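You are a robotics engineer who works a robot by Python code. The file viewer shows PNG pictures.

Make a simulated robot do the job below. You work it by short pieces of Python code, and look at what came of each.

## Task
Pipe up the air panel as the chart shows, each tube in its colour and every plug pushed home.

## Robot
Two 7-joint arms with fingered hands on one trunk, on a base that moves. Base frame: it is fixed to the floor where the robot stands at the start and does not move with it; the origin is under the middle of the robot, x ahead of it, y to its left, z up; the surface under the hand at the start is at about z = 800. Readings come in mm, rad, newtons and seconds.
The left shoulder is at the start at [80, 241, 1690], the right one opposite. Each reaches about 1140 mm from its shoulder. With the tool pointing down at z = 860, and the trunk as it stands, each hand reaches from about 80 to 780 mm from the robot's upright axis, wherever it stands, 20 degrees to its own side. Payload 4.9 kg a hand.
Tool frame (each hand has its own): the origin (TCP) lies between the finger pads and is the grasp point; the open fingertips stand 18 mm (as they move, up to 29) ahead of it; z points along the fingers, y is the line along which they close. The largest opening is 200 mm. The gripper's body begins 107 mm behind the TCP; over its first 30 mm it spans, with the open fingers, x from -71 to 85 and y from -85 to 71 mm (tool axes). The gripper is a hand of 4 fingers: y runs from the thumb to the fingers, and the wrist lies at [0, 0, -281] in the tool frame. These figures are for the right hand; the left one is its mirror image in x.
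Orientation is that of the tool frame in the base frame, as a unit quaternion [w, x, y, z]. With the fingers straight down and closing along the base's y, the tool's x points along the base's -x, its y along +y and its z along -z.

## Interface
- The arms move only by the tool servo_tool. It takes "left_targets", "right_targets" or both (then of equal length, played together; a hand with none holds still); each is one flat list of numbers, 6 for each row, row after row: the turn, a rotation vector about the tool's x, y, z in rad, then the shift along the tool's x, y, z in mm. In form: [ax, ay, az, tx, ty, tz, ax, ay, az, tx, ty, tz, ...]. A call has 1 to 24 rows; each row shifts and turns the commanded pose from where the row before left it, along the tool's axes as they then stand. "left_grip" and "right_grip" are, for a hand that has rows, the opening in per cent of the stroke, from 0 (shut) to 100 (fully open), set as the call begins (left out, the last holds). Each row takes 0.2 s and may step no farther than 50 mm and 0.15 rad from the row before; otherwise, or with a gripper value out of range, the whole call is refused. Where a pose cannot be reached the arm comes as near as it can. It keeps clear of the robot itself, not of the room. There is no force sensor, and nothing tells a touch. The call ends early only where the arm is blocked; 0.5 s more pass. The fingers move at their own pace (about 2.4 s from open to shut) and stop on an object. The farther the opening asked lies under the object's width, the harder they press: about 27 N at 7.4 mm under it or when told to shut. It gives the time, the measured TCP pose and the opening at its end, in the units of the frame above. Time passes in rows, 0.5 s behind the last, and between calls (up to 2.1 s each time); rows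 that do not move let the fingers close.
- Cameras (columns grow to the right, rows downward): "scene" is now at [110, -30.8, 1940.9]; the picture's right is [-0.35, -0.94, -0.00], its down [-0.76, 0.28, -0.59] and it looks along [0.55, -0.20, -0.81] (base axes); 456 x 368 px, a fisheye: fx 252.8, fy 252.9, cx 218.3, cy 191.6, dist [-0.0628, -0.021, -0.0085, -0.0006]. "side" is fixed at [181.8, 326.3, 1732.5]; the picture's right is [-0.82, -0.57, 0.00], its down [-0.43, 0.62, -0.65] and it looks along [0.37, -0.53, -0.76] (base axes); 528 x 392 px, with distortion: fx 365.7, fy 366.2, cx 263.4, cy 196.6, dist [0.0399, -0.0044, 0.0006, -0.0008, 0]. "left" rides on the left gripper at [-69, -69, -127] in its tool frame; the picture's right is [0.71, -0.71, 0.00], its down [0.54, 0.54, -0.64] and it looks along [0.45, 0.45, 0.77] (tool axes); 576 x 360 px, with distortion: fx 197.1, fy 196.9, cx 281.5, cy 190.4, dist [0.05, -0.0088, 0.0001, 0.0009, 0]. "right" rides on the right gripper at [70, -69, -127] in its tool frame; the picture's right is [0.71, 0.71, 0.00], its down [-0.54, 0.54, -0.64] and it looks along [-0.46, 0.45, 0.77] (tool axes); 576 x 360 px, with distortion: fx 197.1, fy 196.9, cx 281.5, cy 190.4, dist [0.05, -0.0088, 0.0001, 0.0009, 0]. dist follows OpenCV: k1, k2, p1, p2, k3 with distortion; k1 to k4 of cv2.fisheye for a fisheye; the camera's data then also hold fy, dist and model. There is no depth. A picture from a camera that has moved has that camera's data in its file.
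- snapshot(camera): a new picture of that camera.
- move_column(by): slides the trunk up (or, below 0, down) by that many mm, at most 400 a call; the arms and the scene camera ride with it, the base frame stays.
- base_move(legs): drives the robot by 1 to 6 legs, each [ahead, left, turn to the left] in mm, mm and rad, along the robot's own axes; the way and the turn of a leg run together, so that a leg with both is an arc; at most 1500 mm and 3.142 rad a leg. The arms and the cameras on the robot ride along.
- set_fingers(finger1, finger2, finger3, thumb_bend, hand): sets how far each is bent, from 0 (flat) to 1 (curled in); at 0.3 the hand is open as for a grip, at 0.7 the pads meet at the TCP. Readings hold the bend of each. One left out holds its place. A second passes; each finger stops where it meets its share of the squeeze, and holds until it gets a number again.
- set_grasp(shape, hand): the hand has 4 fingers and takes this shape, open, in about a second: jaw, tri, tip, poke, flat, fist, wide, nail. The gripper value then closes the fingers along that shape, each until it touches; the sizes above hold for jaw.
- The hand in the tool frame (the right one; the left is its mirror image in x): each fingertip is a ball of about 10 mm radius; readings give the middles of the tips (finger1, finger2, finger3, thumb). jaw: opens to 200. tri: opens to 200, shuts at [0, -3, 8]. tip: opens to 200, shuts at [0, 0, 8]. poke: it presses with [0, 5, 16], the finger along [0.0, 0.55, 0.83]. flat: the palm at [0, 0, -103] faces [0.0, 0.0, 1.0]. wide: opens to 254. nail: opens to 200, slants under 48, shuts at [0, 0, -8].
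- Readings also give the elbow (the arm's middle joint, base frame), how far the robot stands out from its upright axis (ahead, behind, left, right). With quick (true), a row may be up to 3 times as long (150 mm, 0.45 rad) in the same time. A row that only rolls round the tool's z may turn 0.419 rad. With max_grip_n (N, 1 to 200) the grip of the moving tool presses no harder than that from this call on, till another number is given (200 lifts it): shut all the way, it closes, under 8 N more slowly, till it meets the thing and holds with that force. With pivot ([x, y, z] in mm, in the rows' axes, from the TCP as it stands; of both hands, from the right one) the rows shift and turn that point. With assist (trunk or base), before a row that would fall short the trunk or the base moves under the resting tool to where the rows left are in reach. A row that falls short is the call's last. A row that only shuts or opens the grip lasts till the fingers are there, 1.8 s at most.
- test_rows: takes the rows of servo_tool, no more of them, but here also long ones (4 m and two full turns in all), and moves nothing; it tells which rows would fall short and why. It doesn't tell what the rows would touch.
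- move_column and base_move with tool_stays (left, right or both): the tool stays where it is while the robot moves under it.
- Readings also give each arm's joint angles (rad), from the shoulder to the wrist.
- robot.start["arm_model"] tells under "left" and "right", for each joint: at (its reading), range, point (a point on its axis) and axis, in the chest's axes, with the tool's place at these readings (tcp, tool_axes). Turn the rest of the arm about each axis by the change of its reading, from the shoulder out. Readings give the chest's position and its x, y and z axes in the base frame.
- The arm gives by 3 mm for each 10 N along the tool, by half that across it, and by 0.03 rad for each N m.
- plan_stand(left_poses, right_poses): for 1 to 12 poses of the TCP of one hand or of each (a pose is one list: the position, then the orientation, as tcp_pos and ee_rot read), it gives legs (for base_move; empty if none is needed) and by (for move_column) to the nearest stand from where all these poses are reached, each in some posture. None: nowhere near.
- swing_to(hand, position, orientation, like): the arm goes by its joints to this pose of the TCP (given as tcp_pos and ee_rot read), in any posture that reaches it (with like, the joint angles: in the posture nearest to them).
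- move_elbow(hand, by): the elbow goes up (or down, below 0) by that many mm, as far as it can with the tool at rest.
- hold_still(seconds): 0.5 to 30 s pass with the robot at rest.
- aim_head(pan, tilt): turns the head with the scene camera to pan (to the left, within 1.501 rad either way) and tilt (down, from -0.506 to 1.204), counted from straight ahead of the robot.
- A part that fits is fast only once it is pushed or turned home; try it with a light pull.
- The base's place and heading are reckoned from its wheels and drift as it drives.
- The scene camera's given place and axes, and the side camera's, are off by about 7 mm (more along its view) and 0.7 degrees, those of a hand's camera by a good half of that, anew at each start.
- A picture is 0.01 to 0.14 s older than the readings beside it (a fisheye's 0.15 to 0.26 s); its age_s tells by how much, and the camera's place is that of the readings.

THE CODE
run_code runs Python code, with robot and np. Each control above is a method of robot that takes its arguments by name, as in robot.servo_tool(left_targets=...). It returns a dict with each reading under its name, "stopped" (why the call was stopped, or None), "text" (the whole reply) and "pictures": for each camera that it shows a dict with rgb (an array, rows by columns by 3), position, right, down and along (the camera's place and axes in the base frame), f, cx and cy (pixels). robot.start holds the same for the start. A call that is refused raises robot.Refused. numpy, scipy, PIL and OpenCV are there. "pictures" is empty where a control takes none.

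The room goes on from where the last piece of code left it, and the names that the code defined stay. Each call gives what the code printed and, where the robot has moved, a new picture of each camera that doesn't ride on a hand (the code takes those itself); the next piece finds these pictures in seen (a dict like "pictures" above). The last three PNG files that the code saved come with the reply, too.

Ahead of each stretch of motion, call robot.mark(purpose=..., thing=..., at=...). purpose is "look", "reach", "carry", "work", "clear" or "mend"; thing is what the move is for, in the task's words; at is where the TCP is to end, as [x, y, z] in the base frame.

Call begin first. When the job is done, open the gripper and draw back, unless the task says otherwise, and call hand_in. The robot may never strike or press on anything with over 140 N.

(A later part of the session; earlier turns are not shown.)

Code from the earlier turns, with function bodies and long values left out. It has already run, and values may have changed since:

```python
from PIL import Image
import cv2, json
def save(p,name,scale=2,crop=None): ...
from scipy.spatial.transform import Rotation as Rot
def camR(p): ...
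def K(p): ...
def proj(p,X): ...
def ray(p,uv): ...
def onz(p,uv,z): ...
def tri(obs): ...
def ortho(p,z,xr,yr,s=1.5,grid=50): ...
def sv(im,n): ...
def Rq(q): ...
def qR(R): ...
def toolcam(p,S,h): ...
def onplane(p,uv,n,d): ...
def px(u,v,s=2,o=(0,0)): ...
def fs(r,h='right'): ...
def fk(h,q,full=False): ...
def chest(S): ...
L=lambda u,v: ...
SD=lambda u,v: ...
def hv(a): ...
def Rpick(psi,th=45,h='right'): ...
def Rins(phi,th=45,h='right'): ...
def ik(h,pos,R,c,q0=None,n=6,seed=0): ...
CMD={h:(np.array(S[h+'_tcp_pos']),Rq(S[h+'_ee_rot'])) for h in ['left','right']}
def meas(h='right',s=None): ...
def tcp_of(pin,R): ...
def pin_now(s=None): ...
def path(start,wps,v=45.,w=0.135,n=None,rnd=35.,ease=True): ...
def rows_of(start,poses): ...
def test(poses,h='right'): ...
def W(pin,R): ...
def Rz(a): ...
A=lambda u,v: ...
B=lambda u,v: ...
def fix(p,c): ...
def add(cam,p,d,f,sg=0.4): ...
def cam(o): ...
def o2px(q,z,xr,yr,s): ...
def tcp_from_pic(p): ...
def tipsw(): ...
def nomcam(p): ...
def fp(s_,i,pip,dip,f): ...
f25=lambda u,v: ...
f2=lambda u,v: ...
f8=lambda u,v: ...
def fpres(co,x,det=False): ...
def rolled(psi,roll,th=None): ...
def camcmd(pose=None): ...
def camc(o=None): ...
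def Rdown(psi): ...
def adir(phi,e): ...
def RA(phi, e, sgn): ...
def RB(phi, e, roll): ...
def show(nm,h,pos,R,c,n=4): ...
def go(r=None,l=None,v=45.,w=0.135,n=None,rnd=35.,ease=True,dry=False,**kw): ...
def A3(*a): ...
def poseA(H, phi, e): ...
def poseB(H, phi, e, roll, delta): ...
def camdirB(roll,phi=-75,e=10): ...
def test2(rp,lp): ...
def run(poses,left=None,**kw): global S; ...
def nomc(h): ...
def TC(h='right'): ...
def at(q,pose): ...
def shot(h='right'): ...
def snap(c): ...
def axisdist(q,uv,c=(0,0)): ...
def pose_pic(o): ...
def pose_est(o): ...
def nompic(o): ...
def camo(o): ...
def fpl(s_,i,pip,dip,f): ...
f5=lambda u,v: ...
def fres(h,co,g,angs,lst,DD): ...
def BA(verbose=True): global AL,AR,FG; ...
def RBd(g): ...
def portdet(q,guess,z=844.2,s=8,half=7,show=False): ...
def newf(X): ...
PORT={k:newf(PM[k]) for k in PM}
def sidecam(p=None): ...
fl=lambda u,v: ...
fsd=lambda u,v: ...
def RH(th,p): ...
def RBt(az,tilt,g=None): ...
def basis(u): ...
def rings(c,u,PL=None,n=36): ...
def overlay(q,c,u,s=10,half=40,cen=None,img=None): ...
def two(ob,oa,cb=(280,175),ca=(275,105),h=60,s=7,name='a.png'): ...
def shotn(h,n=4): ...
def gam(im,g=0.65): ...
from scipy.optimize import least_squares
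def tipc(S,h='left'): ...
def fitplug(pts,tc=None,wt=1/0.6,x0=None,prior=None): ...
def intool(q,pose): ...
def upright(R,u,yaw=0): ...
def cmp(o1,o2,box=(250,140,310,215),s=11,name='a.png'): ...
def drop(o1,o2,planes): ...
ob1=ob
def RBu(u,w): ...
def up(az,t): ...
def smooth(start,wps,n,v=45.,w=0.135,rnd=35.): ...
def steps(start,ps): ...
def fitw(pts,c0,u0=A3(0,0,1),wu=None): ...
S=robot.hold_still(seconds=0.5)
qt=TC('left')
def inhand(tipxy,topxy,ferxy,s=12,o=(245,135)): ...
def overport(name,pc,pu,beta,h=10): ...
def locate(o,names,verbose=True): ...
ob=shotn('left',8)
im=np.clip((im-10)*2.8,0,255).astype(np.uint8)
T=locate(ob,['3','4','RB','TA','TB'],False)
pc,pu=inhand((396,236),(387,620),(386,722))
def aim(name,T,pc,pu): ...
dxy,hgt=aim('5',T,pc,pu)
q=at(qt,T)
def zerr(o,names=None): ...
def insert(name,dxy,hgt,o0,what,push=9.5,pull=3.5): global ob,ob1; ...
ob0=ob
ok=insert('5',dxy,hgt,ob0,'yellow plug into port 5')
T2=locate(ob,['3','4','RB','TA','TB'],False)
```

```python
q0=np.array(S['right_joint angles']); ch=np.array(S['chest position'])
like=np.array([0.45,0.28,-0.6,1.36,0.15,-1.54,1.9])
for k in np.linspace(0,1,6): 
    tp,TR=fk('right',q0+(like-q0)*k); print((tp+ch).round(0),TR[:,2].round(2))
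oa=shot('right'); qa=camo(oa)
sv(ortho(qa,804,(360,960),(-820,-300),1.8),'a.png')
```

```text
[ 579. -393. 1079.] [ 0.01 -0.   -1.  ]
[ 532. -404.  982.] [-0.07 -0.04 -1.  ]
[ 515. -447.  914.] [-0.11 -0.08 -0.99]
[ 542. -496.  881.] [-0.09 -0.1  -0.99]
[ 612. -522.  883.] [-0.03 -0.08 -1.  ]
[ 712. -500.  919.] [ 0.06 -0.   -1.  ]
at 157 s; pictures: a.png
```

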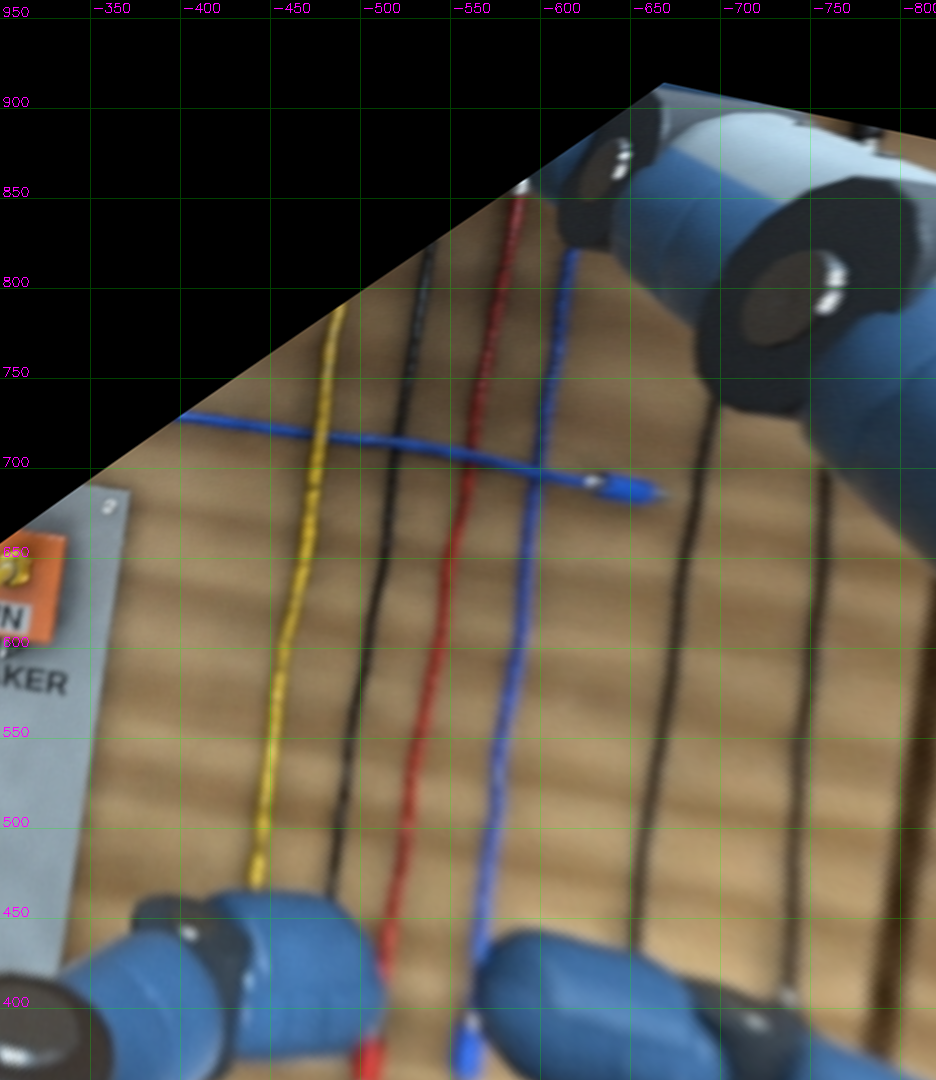

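```python
def quat(R):
    q=Rot.from_matrix(R).as_quat(); return [float(q[3]),float(q[0]),float(q[1]),float(q[2])]
def swing(h,p,R,like):
    global S
    S=robot.swing_to(hand=h,position=[float(x) for x in p],orientation=quat(R),like=[float(x) for x in like]); CMD[h]=(np.array(p,float),R)
    t,Rm=meas(h); print('t',S['time'],S['stopped'],h,t.round(1),'err',(t-p).round(1),np.degrees(Rot.from_matrix(Rm@R.T).as_rotvec()).round(1),'q',np.round(S[h+'_joint angles'],2).tolist(),'chest',S['chest position'][2])
robot.mark(purpose='reach',thing='second yellow tube',at=[660,-470,803])
swing('right',A3(660,-470,885),Rdown(-9),[0.3,0.25,-0.45,1.36,0.1,-1.54,1.87])
oa=shot('right'); qa=camo(oa); save(oa['p'],'b.png',2.5)
sv(ortho(qa,805,(560,760),(-560,-380),5),'a.png')
```

```text
t 161.8 None right [ 660.1 -469.9  885. ] err [0.1 0.1 0. ] [-0.3  0.4 -0.2] q [0.35, 0.18, -0.51, 1.39, 0.09, -1.55, 1.88] chest 1651.3
at 162 s; pictures: scene, side, b.png, a.png
```

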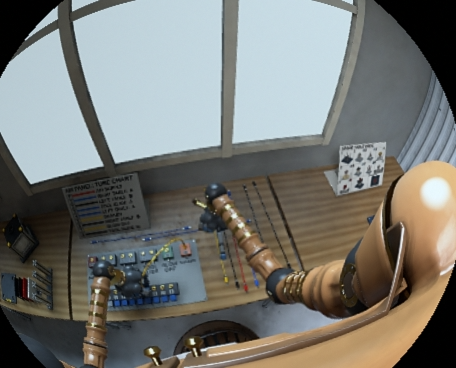

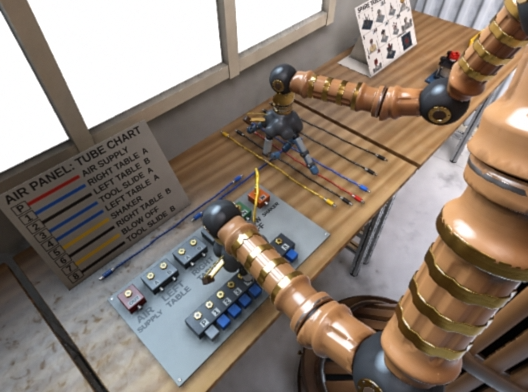

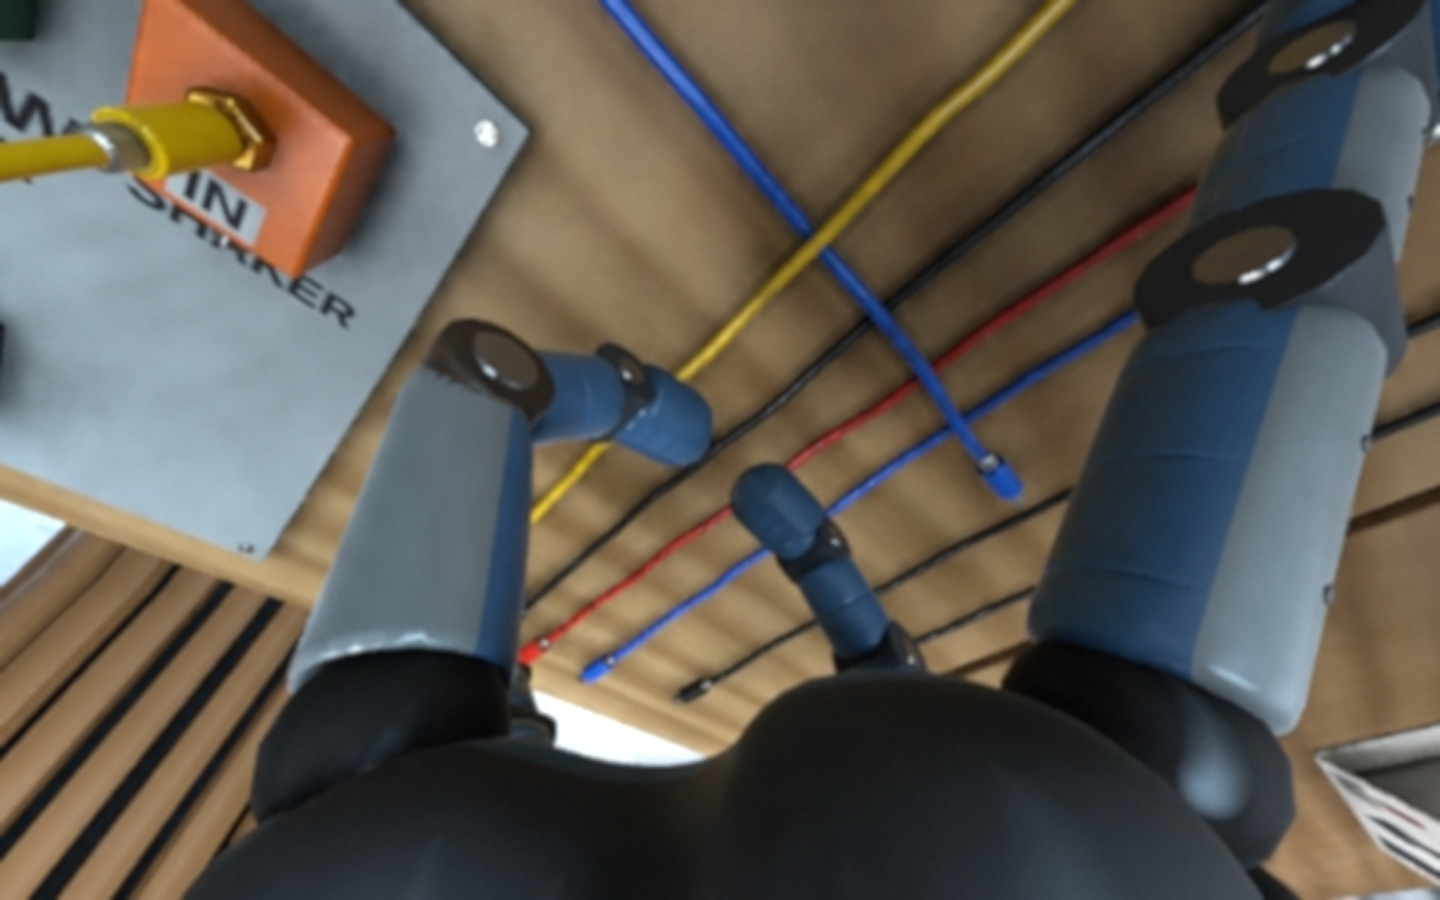

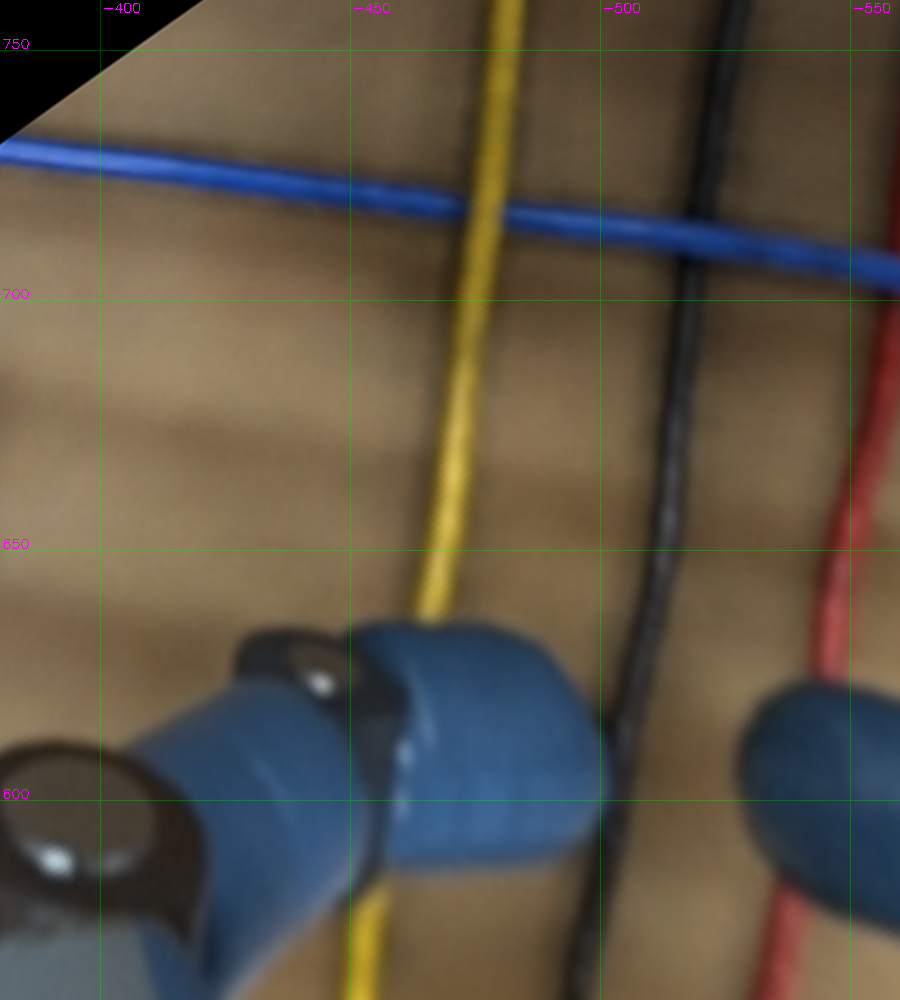

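```python
t0,R0=CMD['left']; ta,Ra=CMD['right']
Rw=RBu(up(0,0),up(75,28))
lp=[(t0,R0)]*2+path((t0,R0),[(t0+A3(0,8,33),R0),(A3(506,-10,935),R0),(A3(600,-20,980),Rw),(A3(703,-150,990),Rw)],n=14,rnd=20)
def descend(start,p,R,n=6):
    """down to p, the last 12 mm slowly"""
    return path(start,[(p+A3(0,0,12),R)],n=n-2)+[(p+A3(0,0,5),R),(p,R)]
rp=descend((ta,Ra),A3(660,-469.3,803),Rdown(-8),8)
test2(rp+[rp[-1]]*8,lp)
run(rp,lp,left_grip=35,right_grip=8)
oa=shot('right'); ob=shot('left'); save(oa['p'],'a.png',2.5); save(dict(rgb=gam(ob['p']['rgb'],.8)),'b.png',2.5); print(S['right_fingertips'])
```

```text
every row is in reach
left fingertips at the last pose, as now bent (base frame): [[694.0, -140.0, 979.0], [692.0, -158.0, 989.0], [709.0, -161.0, 988.0], [715.0, -147.0, 980.0]]
right fingertips at the last pose, as now bent (base frame): [[805.0, -490.0, 816.0], [657.0, -488.0, 811.0], [517.0, -449.0, 815.0], [663.0, -451.0, 811.0]]
t 171.7 right [ 660.3 -469.7  802.7] err [ 0.3 -0.4 -0.3] [-0.1 -0.1 -0.3] q [0.31, 0.23, -0.51, 1.13, 0.11, -1.33, 1.87] w 17.2 chest 1649.2
t 171.7 left [ 703.8 -151.2  990.5] err [ 0.8 -1.2  0.5] [-0.2 -0.1  0. ] q [0.55, 0.42, -0.8, 1.34, 0.79, -1.64, -2.36] w 69.3 chest 1649.2
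[[145.3, 0.1, -12.4], [0.7, 18.0, -8.6], [-146.3, -0.2, -13.0], [-0.2, -17.4, -8.2]]
at 173 s; pictures: scene, side, a.png, b.png
```

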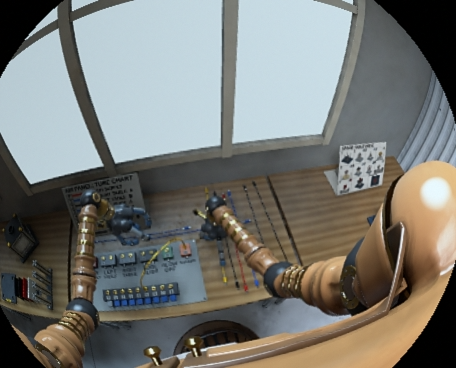

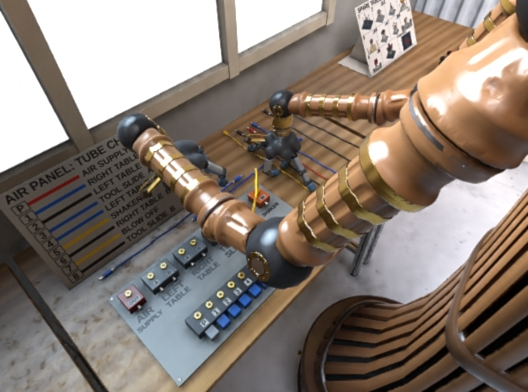

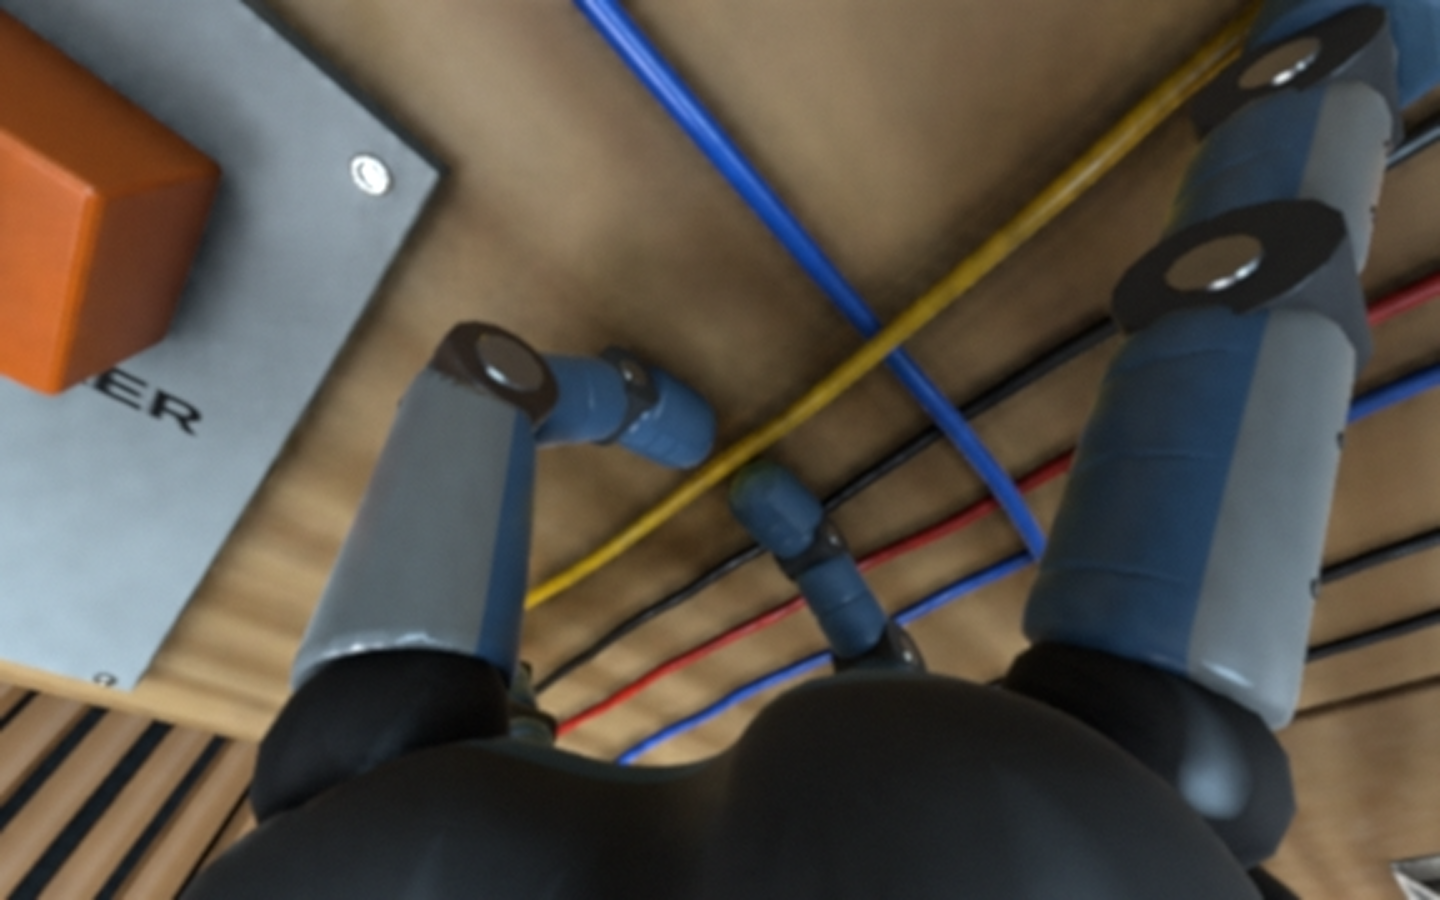

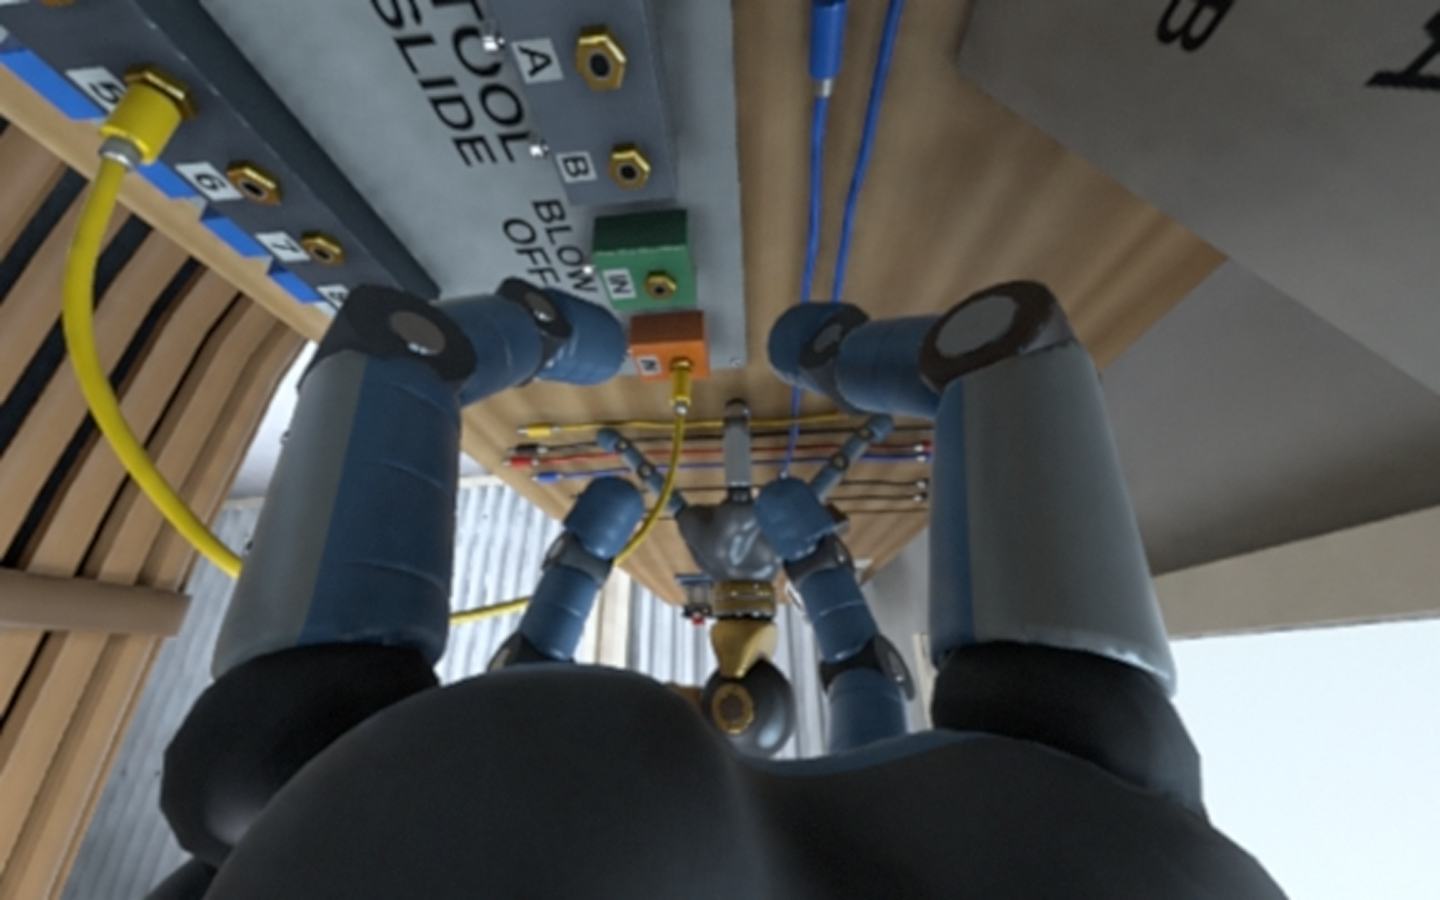

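```python
def pinch():
    ta,Ra=CMD['right']
    run([(ta,Ra)],None,right_grip=0,max_grip_n=5); print(S['right_fingertips'])
    run([(ta+A3(0,0,k),Ra) for k in (8,16,24,36,52,70)],None); print(S['right_fingertips'])
    return shot('right')
oa=pinch(); save(oa['p'],'a.png',2.5)
```

```text
t 175.2 right [ 660.5 -469.2  802.9] err [ 0.5  0.1 -0.1] [-0.1 -0.1 -0.1] q [0.31, 0.23, -0.51, 1.13, 0.11, -1.33, 1.88] w 0.0 chest 1649.2
[[143.7, 0.0, -11.0], [0.3, 10.5, -6.7], [-144.4, 0.1, -10.3], [-0.4, -8.1, -6.2]]
t 177.1 right [ 659.1 -468.4  872.5] err [-0.9  0.9 -0.5] [-0.  -0.2 -0.3] q [0.33, 0.18, -0.48, 1.36, 0.08, -1.52, 1.86] w 0.0 chest 1649.2
[[120.6, -0.1, 3.5], [-0.1, 9.5, -6.2], [-121.9, 0.9, 3.0], [-0.8, -9.3, -5.0]]
at 178 s; pictures: scene, side, a.png
```

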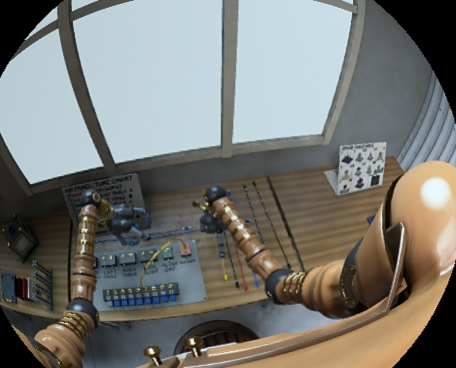

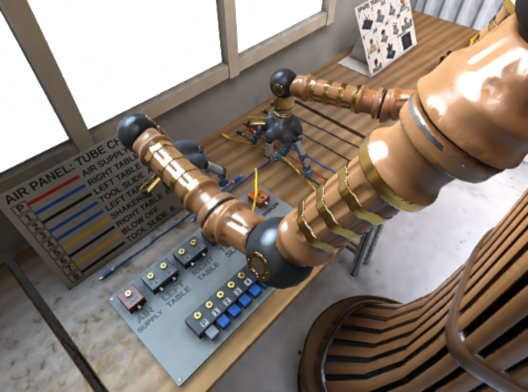

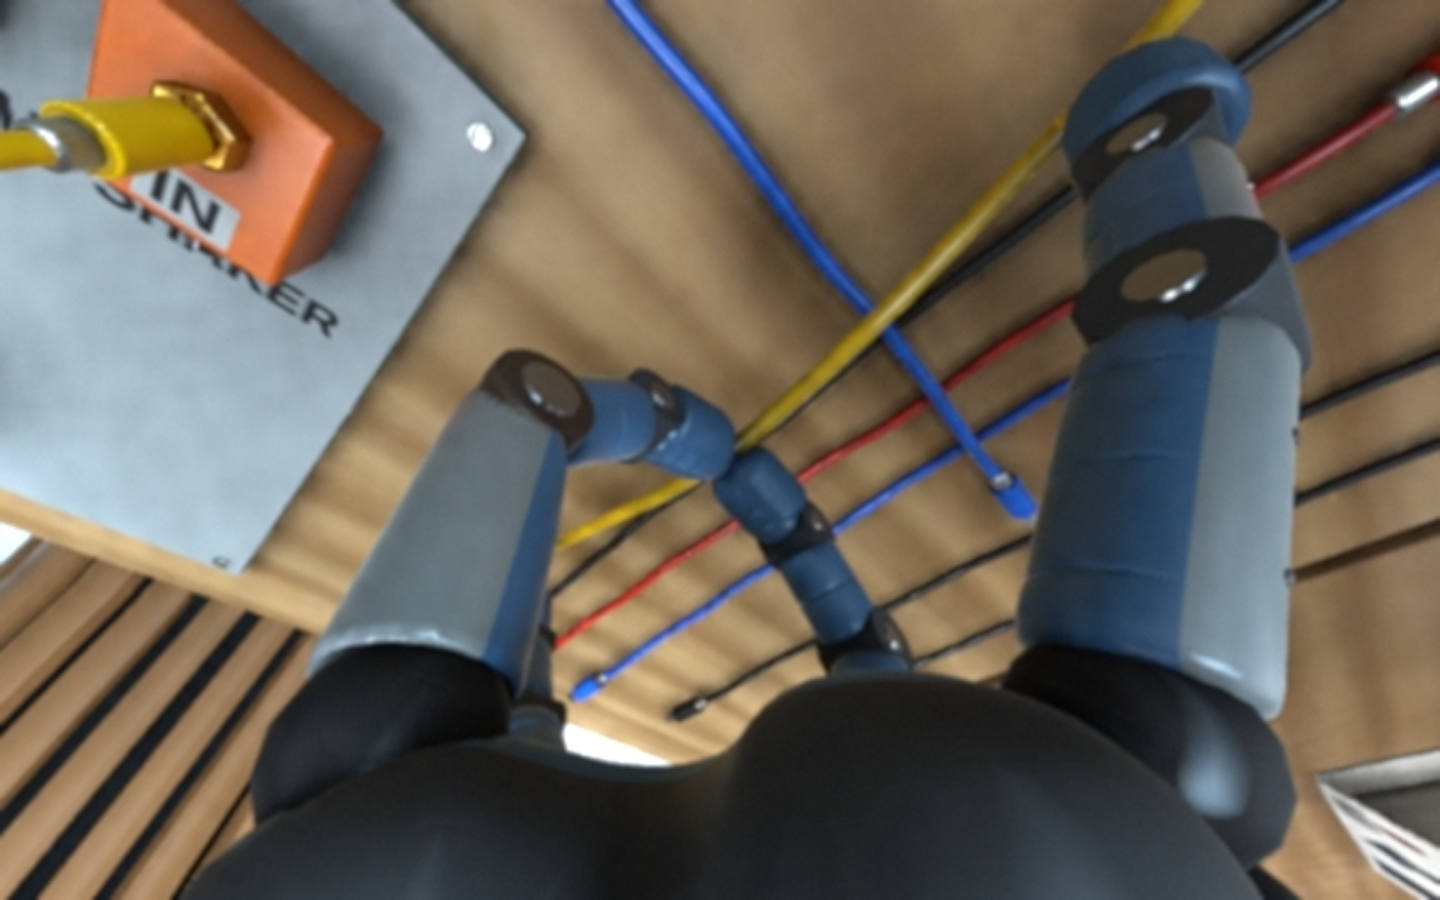

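```python
fin=(A3(594,-263,1140),RH(25,30))
rp=smooth(CMD['right'],[(A3(660,-468,1070),RH(-5,8)),(A3(615,-410,1138),RH(10,24)),fin],21)
print(steps(CMD['right'],rp)); r=test(rp)
if 'every row' in r['text']:
    robot.mark(purpose='carry',thing='second yellow tube toward BLOW OFF',at=fin[0].tolist())
    run(rp,None)
    oa=shot('right'); ob=shot('left'); save(oa['p'],'a.png',2.5); save(dict(rgb=gam(ob['p']['rgb'],.8)),'b.png',2.5)
```

```text
(np.float64(39.2), np.float64(0.135))
every row is in reach
right fingertips at the last pose, as now bent (base frame): [[691.0, -218.0, 1197.0], [596.0, -274.0, 1145.0], [500.0, -307.0, 1076.0], [588.0, -256.0, 1145.0]]
t 182.5 right [ 594.3 -262.4 1142. ] err [0.3 0.6 2. ] [ 0.1  0.3 -0.1] q [0.14, -0.09, -0.62, 2.21, -0.06, -1.61, 1.57] w 0.0 chest 1649.5
at 183 s; pictures: scene, side, a.png, b.png
```

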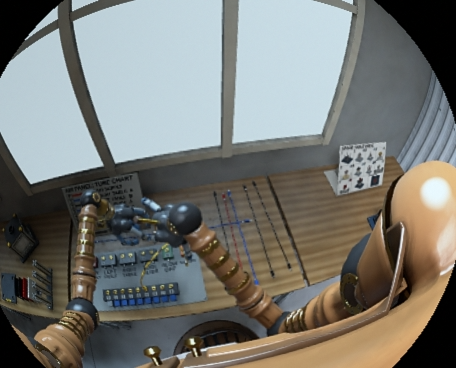

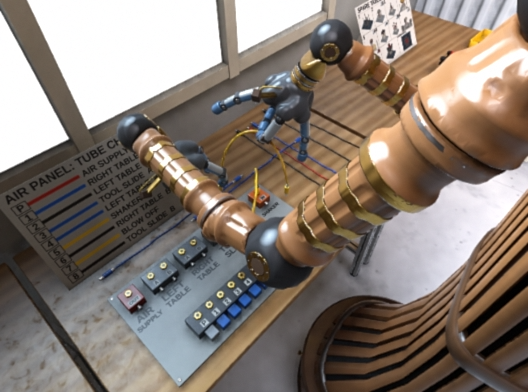

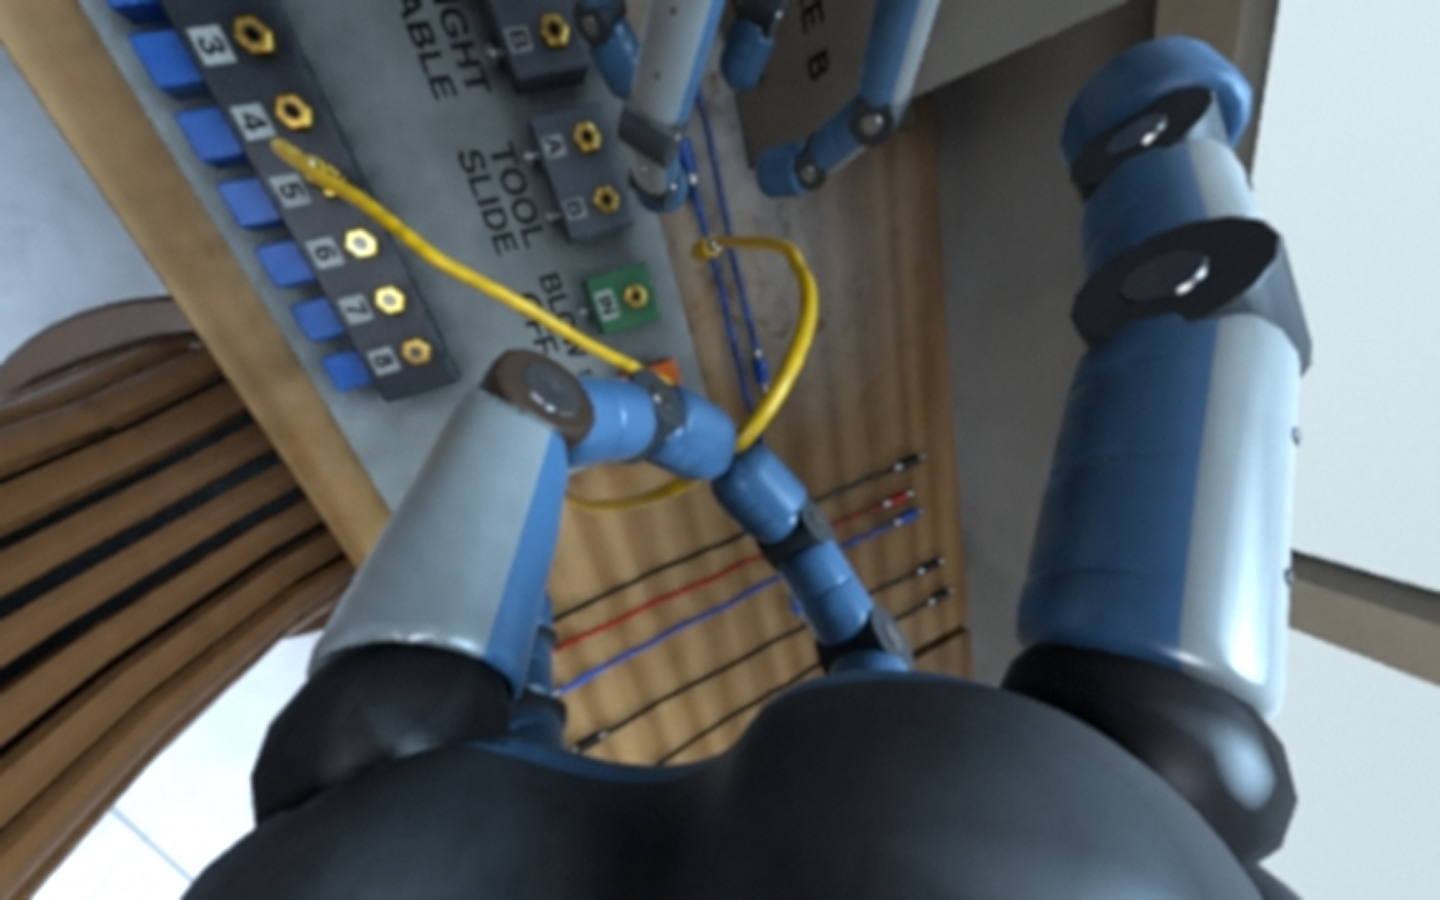

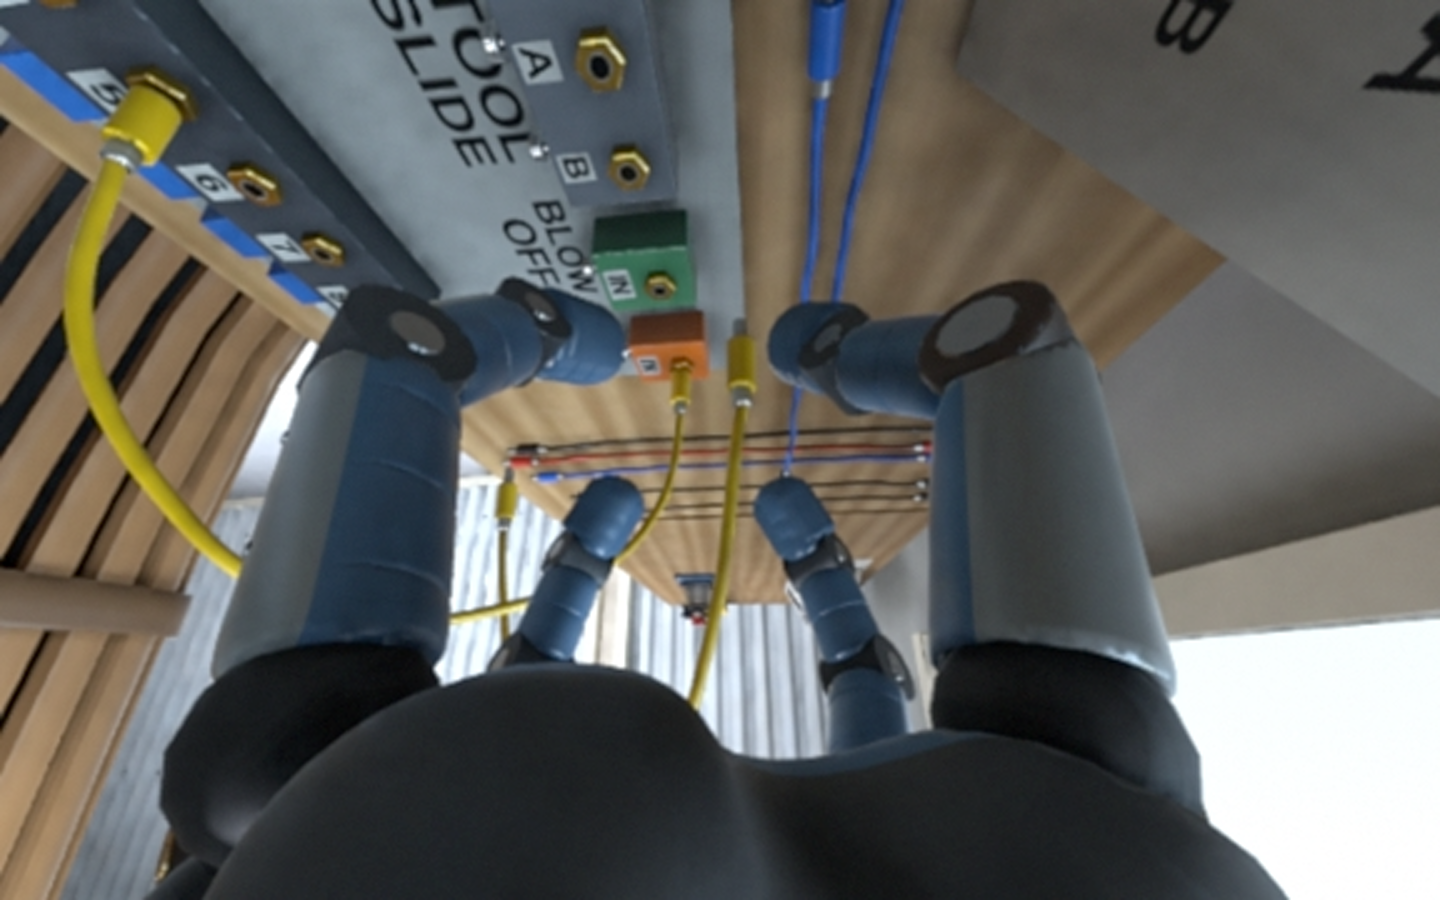

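```python
qb=camo(ob); qa=camo(oa)
def hang(b_tip,b_mid,b_fer,a_mid,a_fer=None,u0=A3(0,0,1),wu=4):
    qb=camo(ob); qa=camo(oa); X,_=tri([(qb,f25(*b_mid)),(qa,f25(*a_mid))])
    p=[(qb,0,f25(*b_mid),.5),(qa,0,f25(*a_mid),.5)]
    if b_tip: p.append((qb,-22.9,f25(*b_tip),.5))
    if b_fer: p.append((qb,22,f25(*b_fer),.5))
    if a_fer: p.append((qa,22,f25(*a_fer),.7))
    return fitw(p,X,u0,wu)
wc,wu_=hang((740,325),(741,363),(742,404),(703,250),(714,247))
print(tri([(qb,f25(507,500)),(sidecam(seen['side']),A3(287,190,0)[:2])]))
Image.fromarray(np.hstack([overlay(qb,wc,wu_,10,28),overlay(qa,wc,wu_,10,28)])).save('a.png')
```

```text
c [ 707.2 -214.8  912.3] u [-0.032 -0.056  0.998] tilt 3.7 az -120.0 res [-1.4  0.1  4.2 -0.4 -0.7 -0.3 -2.  -1.6  3.   0.5 -0.1 -0.2]
(array([ 522.90402077, -293.2693923 ,  943.99625234]), [array([0.4, 0.5]), array([0. , 0.4])])
at 183 s; pictures: a.png
```

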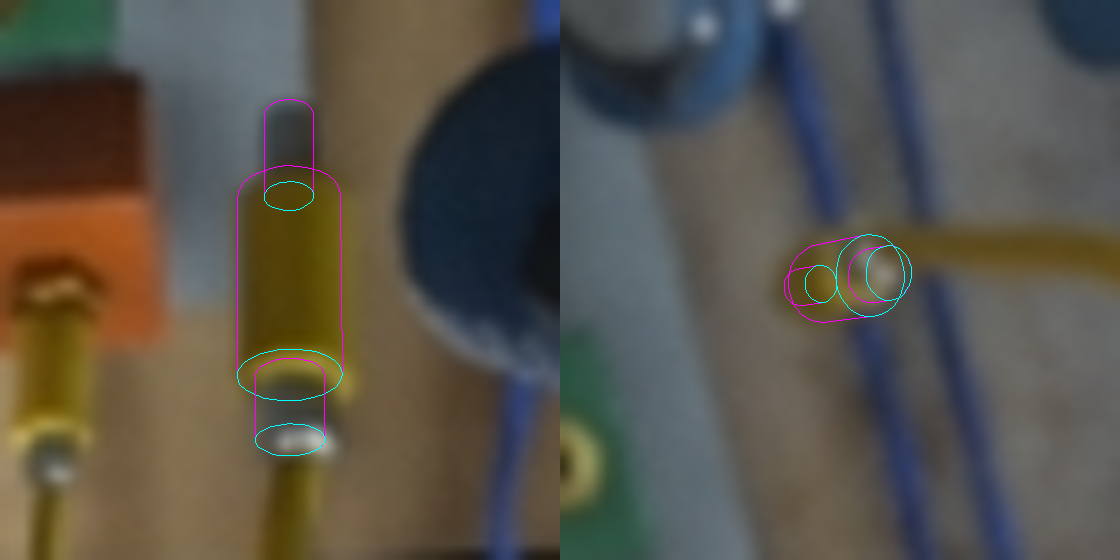

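```python
def reach_plug(wc,wu,w,what,grip=30,n=6,via=[]):
    global ob,oa
    Rg=RBu(wu,w); tg=wc+4*wu-8*Rg[:,2]; print('in-hand tilt',np.degrees(np.arccos(wu@w)).round(1))
    lp=path(CMD['left'],via+[(tg-40*Rg[:,2],Rg),(tg,Rg)],n=n); print(steps(CMD['left'],lp))
    r=test(lp,'left')
    if 'every row' not in r['text']: return False
    robot.mark(purpose='reach',thing=what,at=tg.round().tolist())
    run(None,lp,left_grip=grip)
    ob=shot('left'); oa=shot('right'); show_hand(ob); return True
def show_hand(o,name='a.png',mark=True):
    im=cv2.resize(gam(o['p']['rgb'][135:210,245:315]),None,fx=12,fy=12,interpolation=cv2.INTER_CUBIC)
    if mark:
        p=((proj(qt,A3(0,0,8))-[245,135]+.5)*12).round().astype(int); cv2.drawMarker(im,(int(p[0]),int(p[1])),(255,0,255),markerSize=14)
    for k in range(0,900,100): cv2.line(im,(0,k),(10,k),(0,255,0)); cv2.line(im,(k,0),(k,10),(0,255,0))
    Image.fromarray(im).save(name)
reach_plug(wc,up(215,3),up(72,28),'far plug of the second yellow tube')
```

```text
in-hand tilt 30.4
(np.float64(18.9), np.float64(0.038))
every row is in reach
left fingertips at the last pose, as now bent (base frame): [[689.0, -177.0, 901.0], [668.0, -230.0, 929.0], [727.0, -252.0, 933.0], [747.0, -201.0, 903.0]]
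t 187.8 left [ 710.7 -211.3  922. ] err [ 2.5  0.1 -1.4] [-0.1  0.2  0. ] q [0.36, 0.49, -0.81, 1.07, 0.84, -1.44, -2.47] w 60.6 chest 1649.5
at 189 s; pictures: scene, side, a.png
```

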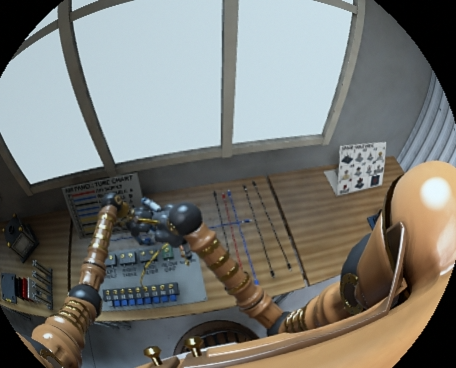

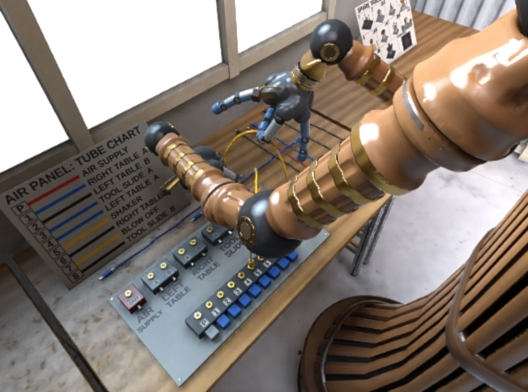

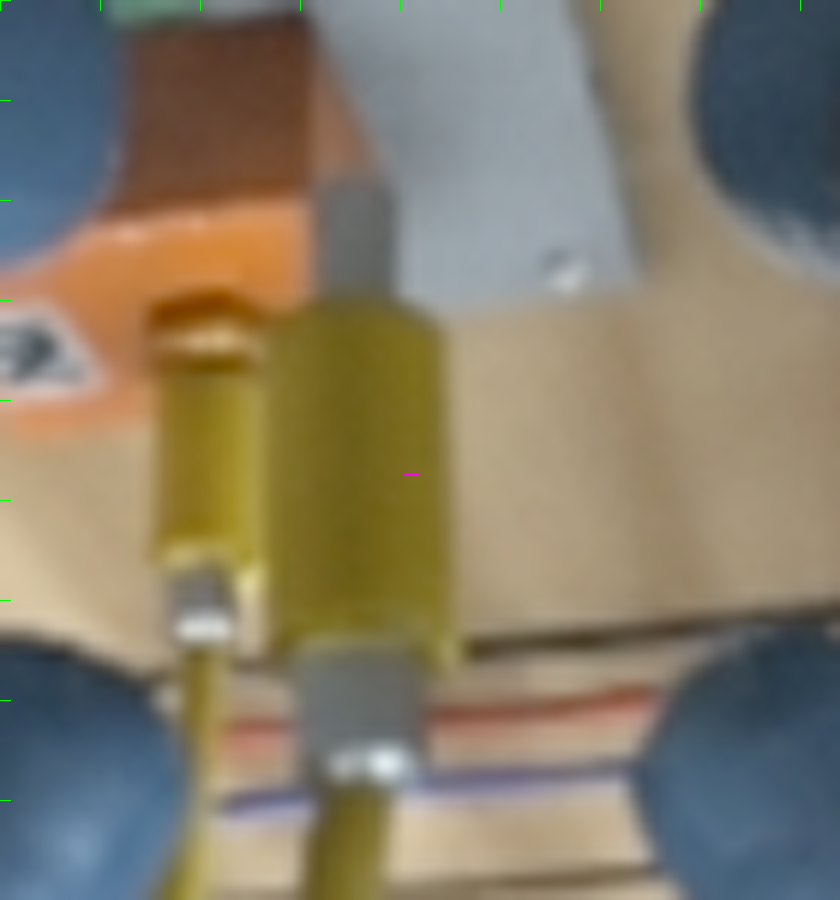

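```python
def close_plug(mid,wu,above=3.5):
    global ob
    t0,R0=CMD['left']; ut=R0.T@wu; k=A3(1,-1,0)/np.sqrt(2); nrm=np.cross(ut,k); nrm/=np.linalg.norm(nrm)
    X=onplane(qt,px(*mid,12,(245,135)),nrm,nrm@A3(0,0,8)); d=X+above*ut-A3(0,0,8); print('shift',d.round(1))
    p1=t0+R0@d
    run(None,[(p1,R0)]*10,left_grip=0,max_grip_n=200); print(S['left_fingertips'])
    ob=shotn('left',4); show_hand(ob,mark=False)
close_plug((361,488),up(215,3))
```

```text
shift [-0.9  4.2 -4. ]
t 191.6 left [ 706.3 -210.9  928.4] err [ 1.6 -0.7  0.5] [-0.2  0.1  0. ] q [0.38, 0.48, -0.81, 1.11, 0.83, -1.46, -2.46] w 7.1 chest 1649.5
[[-17.9, 0.0, 7.8], [-0.2, 16.6, 7.3], [11.4, -0.8, 7.3], [-0.5, -12.1, 7.4]]
at 192 s; pictures: scene, side, a.png
```

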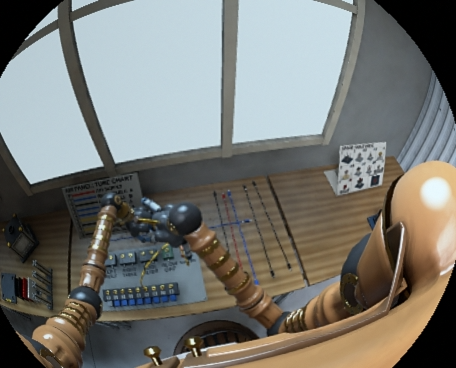

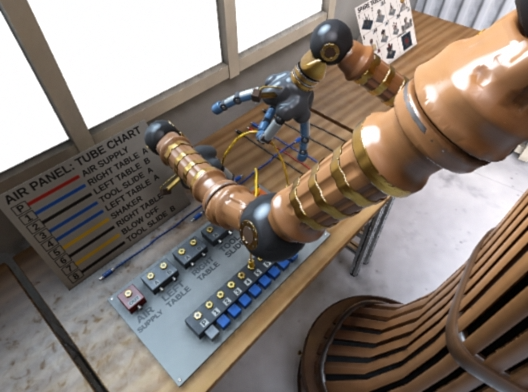

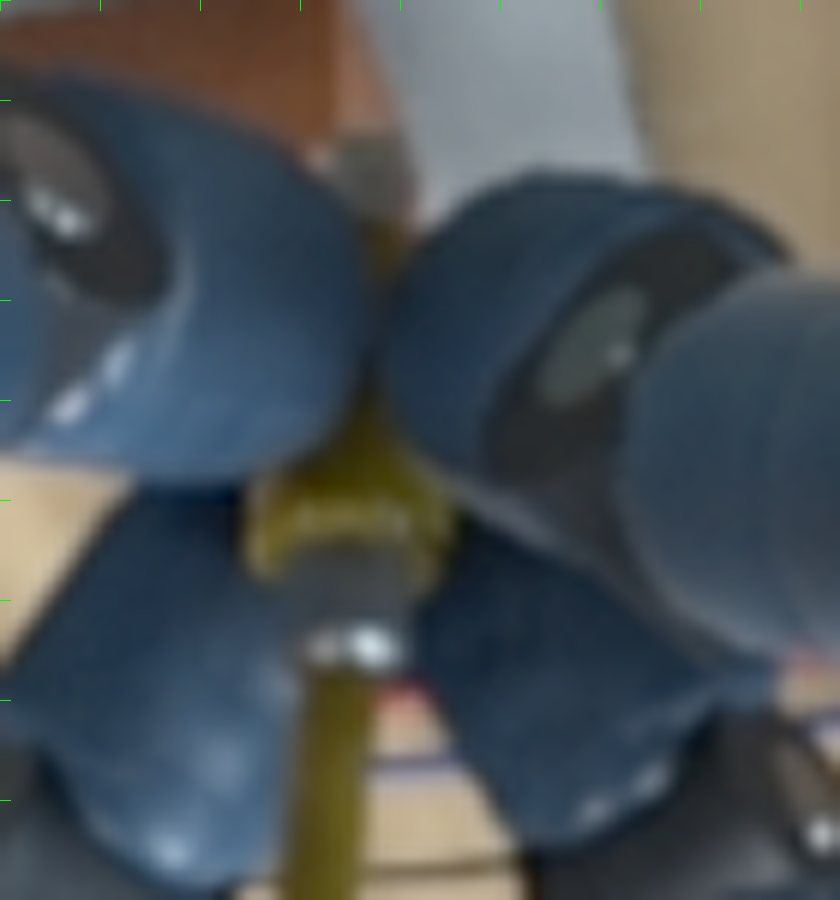

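```python
pc,pu=inhand((370,171),(350,557),(348,665))
def carry(name,beta,what,rw=None,via=[],n=8,names=None,h=9,**kw):
    global ob,T
    ti,Ri=overport(name,pc,pu,beta,h)
    lp=path(CMD['left'],[(p,Ri if R is None else R) for p,R in via]+[(ti+A3(0,0,14),Ri),(ti,Ri)],n=n,rnd=15); print(steps(CMD['left'],lp))
    rp=rw if (rw is None or len(rw)>5) else smooth(CMD['right'],rw,n)
    if rp:
        k=max(len(rp),len(lp)); rp=rp+[rp[-1]]*(k-len(rp)); lp=lp+[lp[-1]]*(k-len(lp)); print(steps(CMD['right'],rp))
        r=robot.test_rows(right_targets=rows_of(CMD['right'],rp),left_targets=rows_of(CMD['left'],lp))
    else: r=robot.test_rows(left_targets=rows_of(CMD['left'],lp))
    if 'every row' not in r['text']: print(r['text']); return False
    robot.mark(purpose='carry',thing=what,at=ti.round().tolist())
    run(rp,lp,**kw); print(S['left_fingertips'])
    ob=shotn('left',6); show_hand(ob,mark=False); save(dict(rgb=gam(ob['p']['rgb'],.8)),'b.png',2.5)
    if names: T=locate(ob,names)
    return True
carry('BO',81,'second yellow tube, plug to BLOW OFF',[(A3(560,-290,1085),RH(25,28))],names=['TB','TA','6','7','8'])
```

```text
c [-4.5  0.8 12.7] u [ 0.228  0.253 -0.94 ] tilt 19.9 tip [-10.   -5.2  35.3] res [-0.2  0.1 -0.   0.   0.3 -0.2 -0.   0. ] sd [0.29 0.31 0.59 0.01 0.01]
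(np.float64(9.5), np.float64(0.042))
(np.float64(16.6), np.float64(0.008))
t 194.4 right [ 561.2 -291.1 1085. ] err [ 1.2 -1.1  0. ] [-0.2 -0.3  0. ] q [0.23, -0.26, -0.6, 2.2, -0.09, -1.49, 1.43] w 0.0 chest 1650.6
t 194.4 left [ 661.7 -225.1  891.5] err [ 0.3 -0.9 -0.5] [-0.1  0.   0.1] q [0.42, 0.32, -0.85, 1.26, 0.58, -1.43, -2.17] w 7.3 chest 1650.6
[[-17.2, 1.4, 8.0], [-0.3, 15.0, 6.3], [9.8, -0.4, 7.4], [-0.6, -10.1, 7.3]]
TB [ 0.9 -0.6] 60; TA [7. 7.] 0; 6 [ 7.  -2.9] 6; 7 [-0.2 -0.5] 70; 8 [ 0.  -0.6] 54; 
corr [-0.81  0.28 -0.57 -0.1  -0.06  0.2 ] true-cmd [-0.72  0.72 -1.1 ] res [-0.4 -0.1  0.3 -0.1 -0.3  0.1]
at 195 s; pictures: scene, side, a.png, b.png
```

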